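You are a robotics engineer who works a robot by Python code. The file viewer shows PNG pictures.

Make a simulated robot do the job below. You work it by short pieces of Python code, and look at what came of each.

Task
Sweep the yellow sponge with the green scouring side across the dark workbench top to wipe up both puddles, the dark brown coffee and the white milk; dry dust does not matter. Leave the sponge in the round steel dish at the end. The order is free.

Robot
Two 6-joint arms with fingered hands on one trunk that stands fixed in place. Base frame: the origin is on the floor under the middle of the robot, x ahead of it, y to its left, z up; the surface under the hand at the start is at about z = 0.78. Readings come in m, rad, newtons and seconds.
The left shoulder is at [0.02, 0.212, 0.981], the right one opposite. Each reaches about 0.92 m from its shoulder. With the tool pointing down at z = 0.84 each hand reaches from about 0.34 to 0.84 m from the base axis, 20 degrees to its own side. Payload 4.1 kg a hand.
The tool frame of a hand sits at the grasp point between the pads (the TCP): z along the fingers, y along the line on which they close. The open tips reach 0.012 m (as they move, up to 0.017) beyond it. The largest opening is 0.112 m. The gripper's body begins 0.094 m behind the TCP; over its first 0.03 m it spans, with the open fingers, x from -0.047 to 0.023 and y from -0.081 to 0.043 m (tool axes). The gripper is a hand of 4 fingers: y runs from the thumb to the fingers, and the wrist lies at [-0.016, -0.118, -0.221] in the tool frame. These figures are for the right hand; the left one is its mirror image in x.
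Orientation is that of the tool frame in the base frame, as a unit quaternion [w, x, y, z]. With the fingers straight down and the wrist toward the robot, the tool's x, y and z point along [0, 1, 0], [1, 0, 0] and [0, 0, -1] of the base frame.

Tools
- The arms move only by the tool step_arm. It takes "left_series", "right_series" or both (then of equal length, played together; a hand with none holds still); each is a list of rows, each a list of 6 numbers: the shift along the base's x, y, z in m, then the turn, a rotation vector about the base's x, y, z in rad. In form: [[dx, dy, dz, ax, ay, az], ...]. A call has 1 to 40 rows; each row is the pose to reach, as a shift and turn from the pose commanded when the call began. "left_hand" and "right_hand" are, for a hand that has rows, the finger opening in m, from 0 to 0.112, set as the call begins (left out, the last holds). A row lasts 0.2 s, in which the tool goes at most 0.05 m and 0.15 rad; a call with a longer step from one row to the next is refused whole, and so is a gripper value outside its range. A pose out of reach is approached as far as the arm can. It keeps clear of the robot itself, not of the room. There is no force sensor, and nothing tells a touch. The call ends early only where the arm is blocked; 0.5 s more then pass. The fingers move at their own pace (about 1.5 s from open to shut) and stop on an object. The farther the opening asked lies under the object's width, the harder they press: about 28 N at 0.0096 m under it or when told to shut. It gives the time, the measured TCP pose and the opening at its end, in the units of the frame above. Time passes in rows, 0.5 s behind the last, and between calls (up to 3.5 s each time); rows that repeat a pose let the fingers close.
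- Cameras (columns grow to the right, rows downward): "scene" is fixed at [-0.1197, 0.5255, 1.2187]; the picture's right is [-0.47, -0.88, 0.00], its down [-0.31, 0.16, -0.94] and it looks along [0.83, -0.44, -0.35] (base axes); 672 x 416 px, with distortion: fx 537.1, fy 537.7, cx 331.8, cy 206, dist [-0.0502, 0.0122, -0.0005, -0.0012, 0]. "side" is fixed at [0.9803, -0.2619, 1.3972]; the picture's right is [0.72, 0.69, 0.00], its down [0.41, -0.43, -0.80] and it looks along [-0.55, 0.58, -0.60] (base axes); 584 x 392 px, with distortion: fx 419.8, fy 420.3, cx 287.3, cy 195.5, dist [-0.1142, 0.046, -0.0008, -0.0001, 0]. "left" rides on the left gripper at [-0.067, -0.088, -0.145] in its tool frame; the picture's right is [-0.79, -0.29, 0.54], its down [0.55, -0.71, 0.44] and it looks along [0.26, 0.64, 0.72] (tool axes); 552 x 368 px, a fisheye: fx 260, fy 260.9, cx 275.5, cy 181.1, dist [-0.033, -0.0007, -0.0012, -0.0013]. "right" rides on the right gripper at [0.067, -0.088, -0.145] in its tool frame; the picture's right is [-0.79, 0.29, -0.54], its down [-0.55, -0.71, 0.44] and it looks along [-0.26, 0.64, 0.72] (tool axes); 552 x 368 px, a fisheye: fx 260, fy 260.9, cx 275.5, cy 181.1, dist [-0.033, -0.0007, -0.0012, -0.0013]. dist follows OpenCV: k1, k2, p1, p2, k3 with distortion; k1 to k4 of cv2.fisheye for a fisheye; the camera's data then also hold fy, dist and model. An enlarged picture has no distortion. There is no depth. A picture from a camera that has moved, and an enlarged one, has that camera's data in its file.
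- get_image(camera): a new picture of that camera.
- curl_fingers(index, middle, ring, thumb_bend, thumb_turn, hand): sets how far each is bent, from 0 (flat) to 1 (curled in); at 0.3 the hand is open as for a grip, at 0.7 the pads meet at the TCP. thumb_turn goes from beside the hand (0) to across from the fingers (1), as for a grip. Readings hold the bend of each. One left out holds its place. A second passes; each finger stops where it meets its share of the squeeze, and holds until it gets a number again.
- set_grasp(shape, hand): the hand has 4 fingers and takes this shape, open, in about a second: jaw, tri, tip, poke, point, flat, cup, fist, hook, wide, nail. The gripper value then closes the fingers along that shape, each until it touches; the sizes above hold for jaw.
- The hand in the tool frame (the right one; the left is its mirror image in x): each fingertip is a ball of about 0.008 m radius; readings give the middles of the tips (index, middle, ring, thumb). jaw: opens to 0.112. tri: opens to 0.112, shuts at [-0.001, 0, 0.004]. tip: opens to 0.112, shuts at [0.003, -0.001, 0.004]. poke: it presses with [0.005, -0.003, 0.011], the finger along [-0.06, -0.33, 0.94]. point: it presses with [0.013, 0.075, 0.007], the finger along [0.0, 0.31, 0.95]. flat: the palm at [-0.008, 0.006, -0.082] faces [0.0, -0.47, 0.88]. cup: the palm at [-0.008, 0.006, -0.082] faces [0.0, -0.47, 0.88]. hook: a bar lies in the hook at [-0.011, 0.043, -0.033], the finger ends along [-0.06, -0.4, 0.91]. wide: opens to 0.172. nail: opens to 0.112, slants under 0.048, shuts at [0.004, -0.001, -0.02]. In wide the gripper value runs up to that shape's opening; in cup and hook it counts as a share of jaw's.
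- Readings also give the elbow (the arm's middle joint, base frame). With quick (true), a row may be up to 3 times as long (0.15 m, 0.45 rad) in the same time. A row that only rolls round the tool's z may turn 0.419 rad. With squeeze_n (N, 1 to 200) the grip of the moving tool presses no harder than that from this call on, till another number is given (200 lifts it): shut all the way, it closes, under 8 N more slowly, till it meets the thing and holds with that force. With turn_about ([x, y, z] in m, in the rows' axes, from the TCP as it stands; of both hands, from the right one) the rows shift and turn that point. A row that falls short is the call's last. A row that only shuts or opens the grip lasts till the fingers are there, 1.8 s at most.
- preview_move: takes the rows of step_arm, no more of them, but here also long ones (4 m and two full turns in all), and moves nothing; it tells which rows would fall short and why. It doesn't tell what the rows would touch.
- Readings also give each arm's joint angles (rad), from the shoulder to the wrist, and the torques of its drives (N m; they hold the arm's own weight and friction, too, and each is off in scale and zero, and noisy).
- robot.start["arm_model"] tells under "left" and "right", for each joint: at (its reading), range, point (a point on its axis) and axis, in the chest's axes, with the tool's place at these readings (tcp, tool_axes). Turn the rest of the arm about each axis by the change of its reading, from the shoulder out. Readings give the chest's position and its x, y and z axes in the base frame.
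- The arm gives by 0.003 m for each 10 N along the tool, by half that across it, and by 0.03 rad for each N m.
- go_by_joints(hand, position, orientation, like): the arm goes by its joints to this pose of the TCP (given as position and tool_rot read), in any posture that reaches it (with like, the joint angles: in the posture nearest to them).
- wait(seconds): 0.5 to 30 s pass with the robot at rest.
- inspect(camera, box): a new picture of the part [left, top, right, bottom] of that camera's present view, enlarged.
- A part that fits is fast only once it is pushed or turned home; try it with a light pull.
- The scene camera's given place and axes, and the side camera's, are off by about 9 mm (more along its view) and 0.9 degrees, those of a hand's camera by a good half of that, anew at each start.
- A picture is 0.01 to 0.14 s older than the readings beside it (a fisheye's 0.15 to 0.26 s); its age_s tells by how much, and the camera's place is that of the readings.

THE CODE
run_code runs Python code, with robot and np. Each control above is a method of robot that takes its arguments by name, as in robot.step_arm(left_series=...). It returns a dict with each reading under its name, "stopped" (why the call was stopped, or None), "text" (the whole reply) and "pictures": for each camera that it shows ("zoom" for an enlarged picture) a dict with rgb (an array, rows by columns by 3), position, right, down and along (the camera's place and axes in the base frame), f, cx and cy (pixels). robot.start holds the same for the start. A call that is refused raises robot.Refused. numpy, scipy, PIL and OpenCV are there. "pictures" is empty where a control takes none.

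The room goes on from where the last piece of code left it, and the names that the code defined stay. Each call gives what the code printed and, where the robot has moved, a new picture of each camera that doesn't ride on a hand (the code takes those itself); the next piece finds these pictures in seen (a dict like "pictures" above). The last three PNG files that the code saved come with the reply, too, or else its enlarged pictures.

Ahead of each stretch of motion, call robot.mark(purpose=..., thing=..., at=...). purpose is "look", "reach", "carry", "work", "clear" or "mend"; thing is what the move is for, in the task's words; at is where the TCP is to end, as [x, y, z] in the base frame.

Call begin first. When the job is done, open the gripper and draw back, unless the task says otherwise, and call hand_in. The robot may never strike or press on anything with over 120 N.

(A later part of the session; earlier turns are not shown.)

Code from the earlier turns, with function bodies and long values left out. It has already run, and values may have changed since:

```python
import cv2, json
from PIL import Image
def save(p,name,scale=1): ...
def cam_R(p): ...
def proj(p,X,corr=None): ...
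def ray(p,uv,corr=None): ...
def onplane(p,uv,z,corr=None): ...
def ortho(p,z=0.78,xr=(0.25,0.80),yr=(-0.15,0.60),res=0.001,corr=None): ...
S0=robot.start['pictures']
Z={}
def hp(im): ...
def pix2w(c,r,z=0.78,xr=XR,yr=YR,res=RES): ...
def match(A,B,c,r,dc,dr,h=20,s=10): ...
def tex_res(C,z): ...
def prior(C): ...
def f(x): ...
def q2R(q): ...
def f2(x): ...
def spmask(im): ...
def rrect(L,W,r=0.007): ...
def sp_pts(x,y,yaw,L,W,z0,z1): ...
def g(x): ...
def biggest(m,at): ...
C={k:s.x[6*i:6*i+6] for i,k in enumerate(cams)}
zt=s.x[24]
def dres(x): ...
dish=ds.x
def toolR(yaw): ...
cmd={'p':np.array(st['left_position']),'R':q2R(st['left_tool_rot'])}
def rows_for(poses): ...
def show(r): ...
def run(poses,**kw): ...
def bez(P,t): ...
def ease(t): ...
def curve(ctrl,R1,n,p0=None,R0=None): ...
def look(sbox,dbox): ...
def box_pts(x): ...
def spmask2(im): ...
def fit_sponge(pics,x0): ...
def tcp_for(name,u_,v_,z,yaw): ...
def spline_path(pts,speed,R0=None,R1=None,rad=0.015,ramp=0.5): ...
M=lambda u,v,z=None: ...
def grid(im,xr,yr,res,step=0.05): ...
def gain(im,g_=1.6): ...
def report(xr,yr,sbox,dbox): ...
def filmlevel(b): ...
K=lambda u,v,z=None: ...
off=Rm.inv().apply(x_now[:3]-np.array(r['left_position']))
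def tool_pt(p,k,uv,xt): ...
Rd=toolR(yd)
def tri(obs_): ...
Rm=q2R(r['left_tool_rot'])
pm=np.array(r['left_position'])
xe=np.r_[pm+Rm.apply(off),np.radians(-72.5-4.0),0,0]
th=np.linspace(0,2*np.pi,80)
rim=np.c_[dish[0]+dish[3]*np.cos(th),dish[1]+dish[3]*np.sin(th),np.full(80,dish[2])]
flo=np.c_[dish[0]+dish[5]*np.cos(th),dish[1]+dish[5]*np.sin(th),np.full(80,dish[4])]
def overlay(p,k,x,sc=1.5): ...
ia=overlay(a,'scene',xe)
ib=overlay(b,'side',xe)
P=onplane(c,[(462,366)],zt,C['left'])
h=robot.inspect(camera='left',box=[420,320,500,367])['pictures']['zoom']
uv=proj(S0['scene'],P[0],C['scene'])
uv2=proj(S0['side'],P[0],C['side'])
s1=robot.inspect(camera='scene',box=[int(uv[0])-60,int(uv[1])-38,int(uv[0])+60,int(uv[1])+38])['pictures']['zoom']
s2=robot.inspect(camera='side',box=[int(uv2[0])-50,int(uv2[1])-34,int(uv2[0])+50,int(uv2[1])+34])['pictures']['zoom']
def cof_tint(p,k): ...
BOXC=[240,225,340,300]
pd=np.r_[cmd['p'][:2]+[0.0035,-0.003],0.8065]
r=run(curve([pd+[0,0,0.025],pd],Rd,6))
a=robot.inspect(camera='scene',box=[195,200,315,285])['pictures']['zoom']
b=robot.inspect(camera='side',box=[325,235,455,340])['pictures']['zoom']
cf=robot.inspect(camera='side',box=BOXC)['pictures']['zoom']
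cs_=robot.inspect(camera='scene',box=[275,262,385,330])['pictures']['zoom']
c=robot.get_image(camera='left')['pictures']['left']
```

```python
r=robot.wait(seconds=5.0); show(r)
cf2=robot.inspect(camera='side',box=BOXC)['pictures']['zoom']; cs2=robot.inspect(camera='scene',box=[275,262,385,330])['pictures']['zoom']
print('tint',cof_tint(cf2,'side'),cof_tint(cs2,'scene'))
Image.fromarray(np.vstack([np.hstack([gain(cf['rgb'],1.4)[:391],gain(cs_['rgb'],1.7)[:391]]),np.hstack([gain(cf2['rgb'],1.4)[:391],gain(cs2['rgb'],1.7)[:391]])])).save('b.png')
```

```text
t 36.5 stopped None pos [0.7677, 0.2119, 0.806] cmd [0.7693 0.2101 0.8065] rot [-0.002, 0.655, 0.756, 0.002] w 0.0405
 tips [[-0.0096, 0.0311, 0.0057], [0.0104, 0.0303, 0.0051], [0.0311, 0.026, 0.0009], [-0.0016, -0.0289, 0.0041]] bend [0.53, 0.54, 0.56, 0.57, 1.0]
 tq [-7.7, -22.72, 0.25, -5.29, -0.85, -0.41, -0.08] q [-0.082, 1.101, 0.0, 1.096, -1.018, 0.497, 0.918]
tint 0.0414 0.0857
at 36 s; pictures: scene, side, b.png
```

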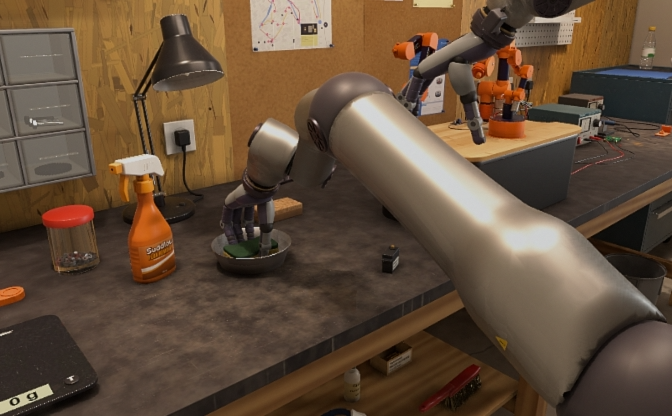

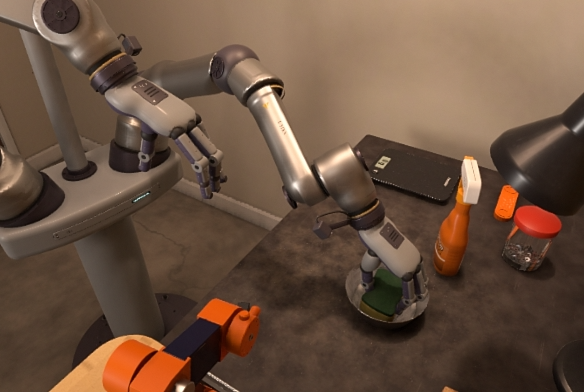

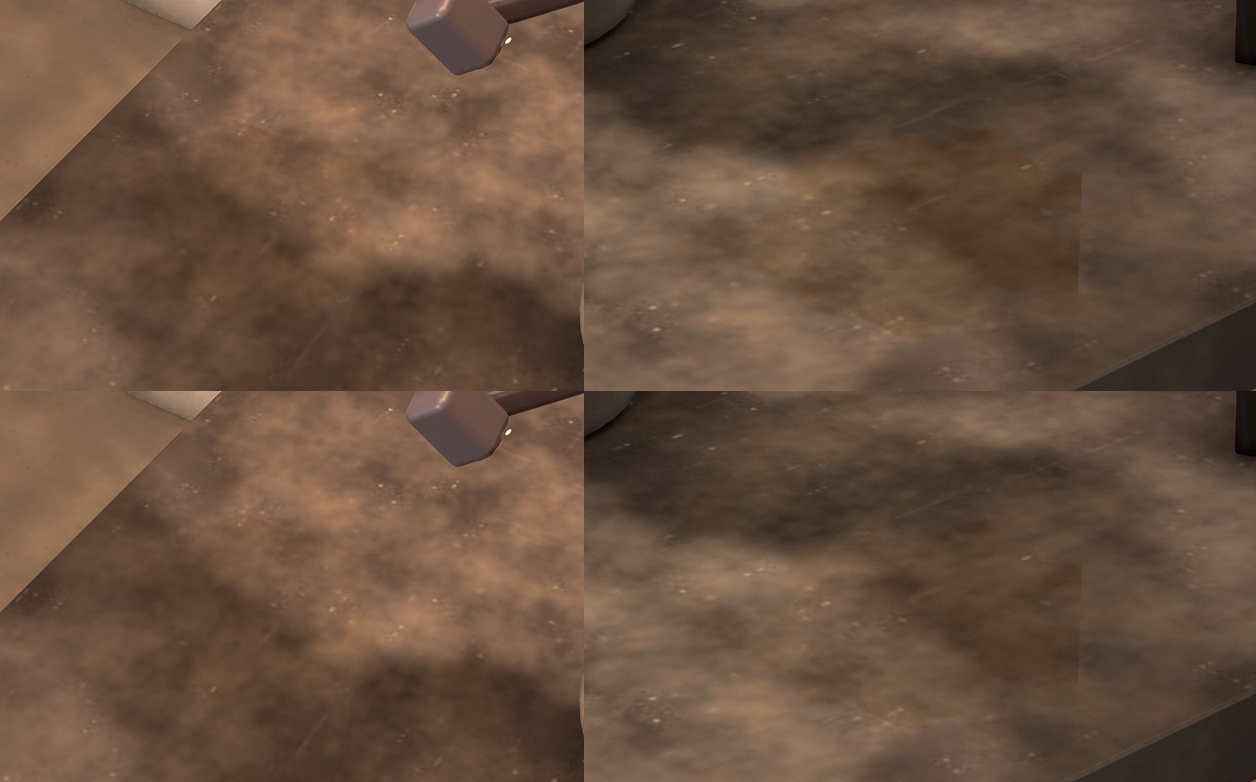

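```python
pe=np.array([0.55,0.30,1.00])
robot.mark(purpose='clear',thing='yellow sponge in the round steel dish',at=list(map(float,pe)))
p0=cmd['p'].copy()
up=p0+[0,0,0.0]
back=curve([p0+[0,0,0.10],p0+[0,0,0.16],pe],toolR(np.radians(18)),13)
print(np.round([p for p,_ in back],3), max(np.linalg.norm(x[0]-y[0]) for x,y in zip(back[:-1],back[1:])))
r=run([(p0,Rd)]*4+back,left_hand=0.074)
a=robot.inspect(camera='scene',box=[195,200,315,285])['pictures']['zoom']; b=robot.inspect(camera='side',box=[325,235,455,340])['pictures']['zoom']
c=robot.get_image(camera='left')['pictures']['left']
Image.fromarray(np.hstack([a['rgb'][:391],b['rgb'][:391]])).save('a.png'); save(c,'c.png',1.6)
w=robot.inspect(camera='side',box=[230,170,460,330])['pictures']['zoom']; Image.fromarray(gain(w['rgb'],1.3)).resize((1168,2*w['rgb'].shape[0]),Image.LANCZOS).save('b.png')
```

```text
[[0.769 0.21  0.812]
 [0.769 0.21  0.825]
 [0.769 0.21  0.845]
 [0.767 0.211 0.868]
 [0.761 0.213 0.893]
 [0.75  0.218 0.917]
 [0.731 0.226 0.939]
 [0.703 0.237 0.958]
 [0.667 0.252 0.973]
 [0.627 0.268 0.985]
 [0.589 0.284 0.993]
 [0.561 0.296 0.998]
 [0.55  0.3   1.   ]] 0.044877272055450744
t 41.0 stopped None pos [0.5485, 0.3015, 0.9991] cmd [0.55 0.3  1.  ] rot [0.0, 0.588, 0.809, 0.002] w 0.0736
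 tips [[-0.0102, 0.0437, 0.0046], [0.0104, 0.046, 0.0038], [0.0323, 0.0449, -0.0003], [-0.0002, -0.0462, 0.0035]] bend [0.44, 0.43, 0.43, 0.44, 0.99]
 tq [-5.0, -12.59, 0.5, -6.13, -1.04, -0.31, -0.06] q [-0.103, 0.264, 0.0, 1.977, -1.173, 0.579, 1.225]
at 41 s; pictures: scene, side, a.png, c.png, b.png
```

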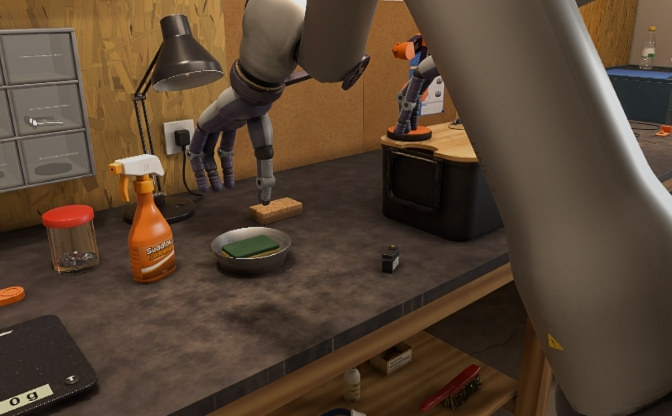

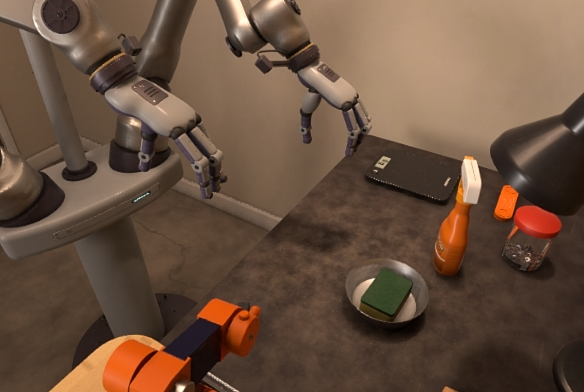

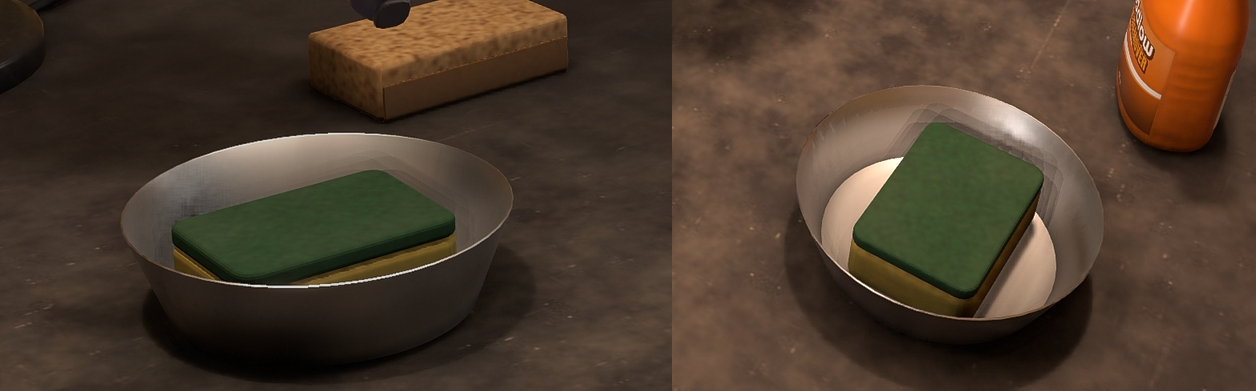

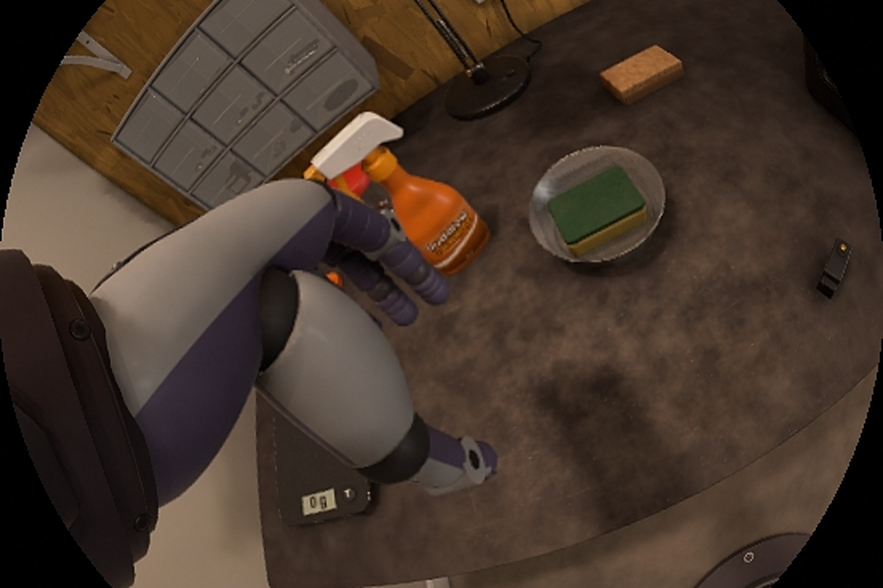

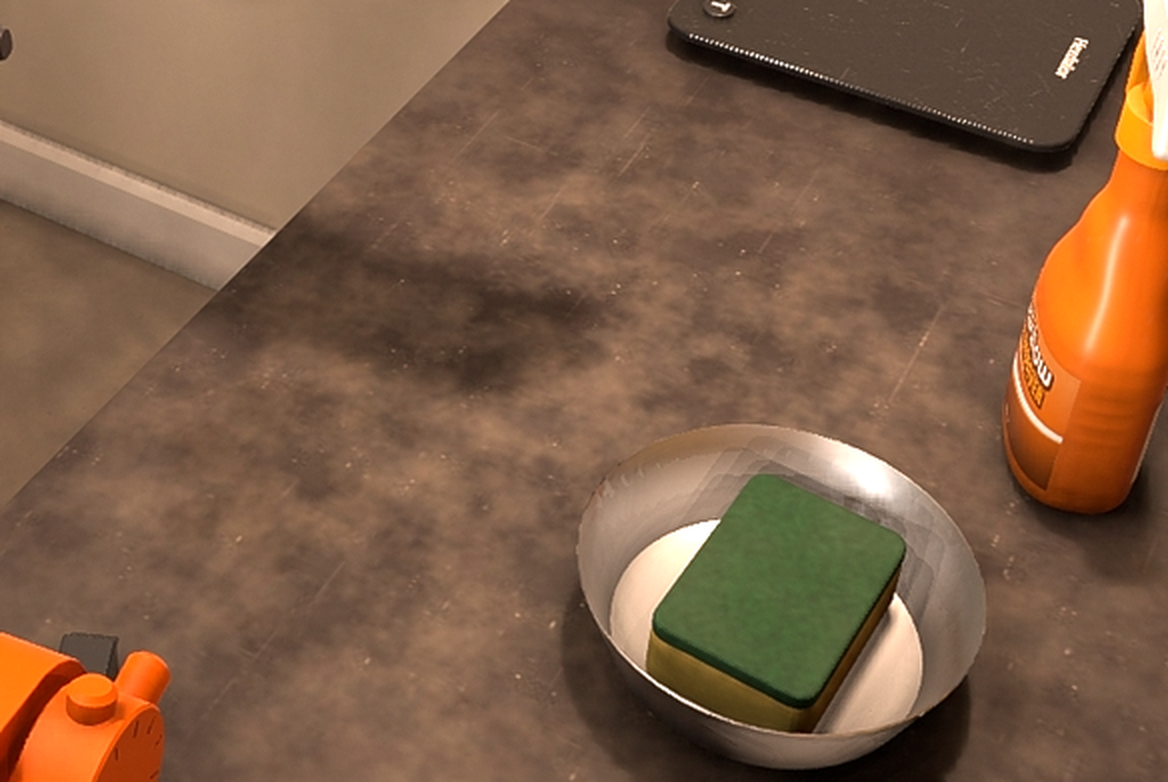

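```python
xr=(0.44,0.74); yr=(0.04,0.47)
n1=robot.inspect(camera='scene',box=[140,255,380,375])['pictures']['zoom']
n2=robot.inspect(camera='right',box=[100,70,220,220])['pictures']['zoom']
ims=[[grid(gain(ortho(p,zt,xr,yr,0.0006,C[k]),1.7),xr,yr,0.0006) for p,k in row] for row in (((Z['scene'],'scene'),(Z['right'],'right')),((n1,'scene'),(n2,'right')))]
Image.fromarray(np.vstack([np.hstack(x) for x in ims])).save('a.png')
print(cof_tint(robot.inspect(camera='scene',box=[275,262,385,330])['pictures']['zoom'],'scene'))
print(fit_sponge({'side':b},[0.763,0.22,0.80,-1.35,0,0]))
```

```text
0.0405
(array([ 0.76294   ,  0.22459819,  0.79982188, -1.41820322, -0.02455769,
       -0.00984856]), np.float64(0.1983018527166534))
at 41 s; pictures: a.png
```

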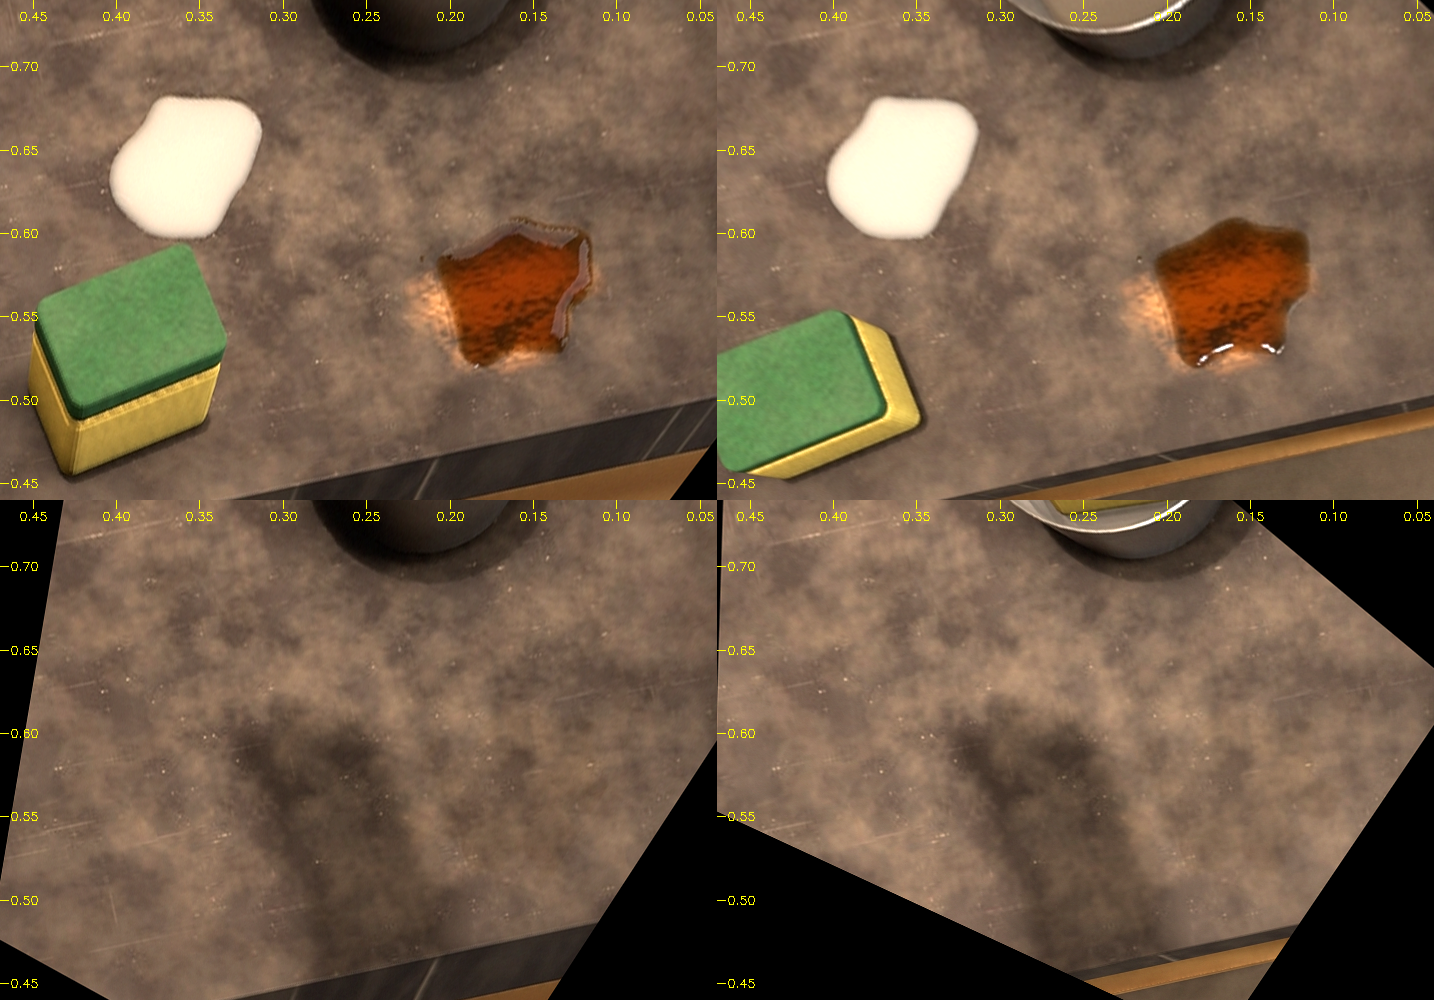

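Request:
hand_in()

```text
Handed in.
```

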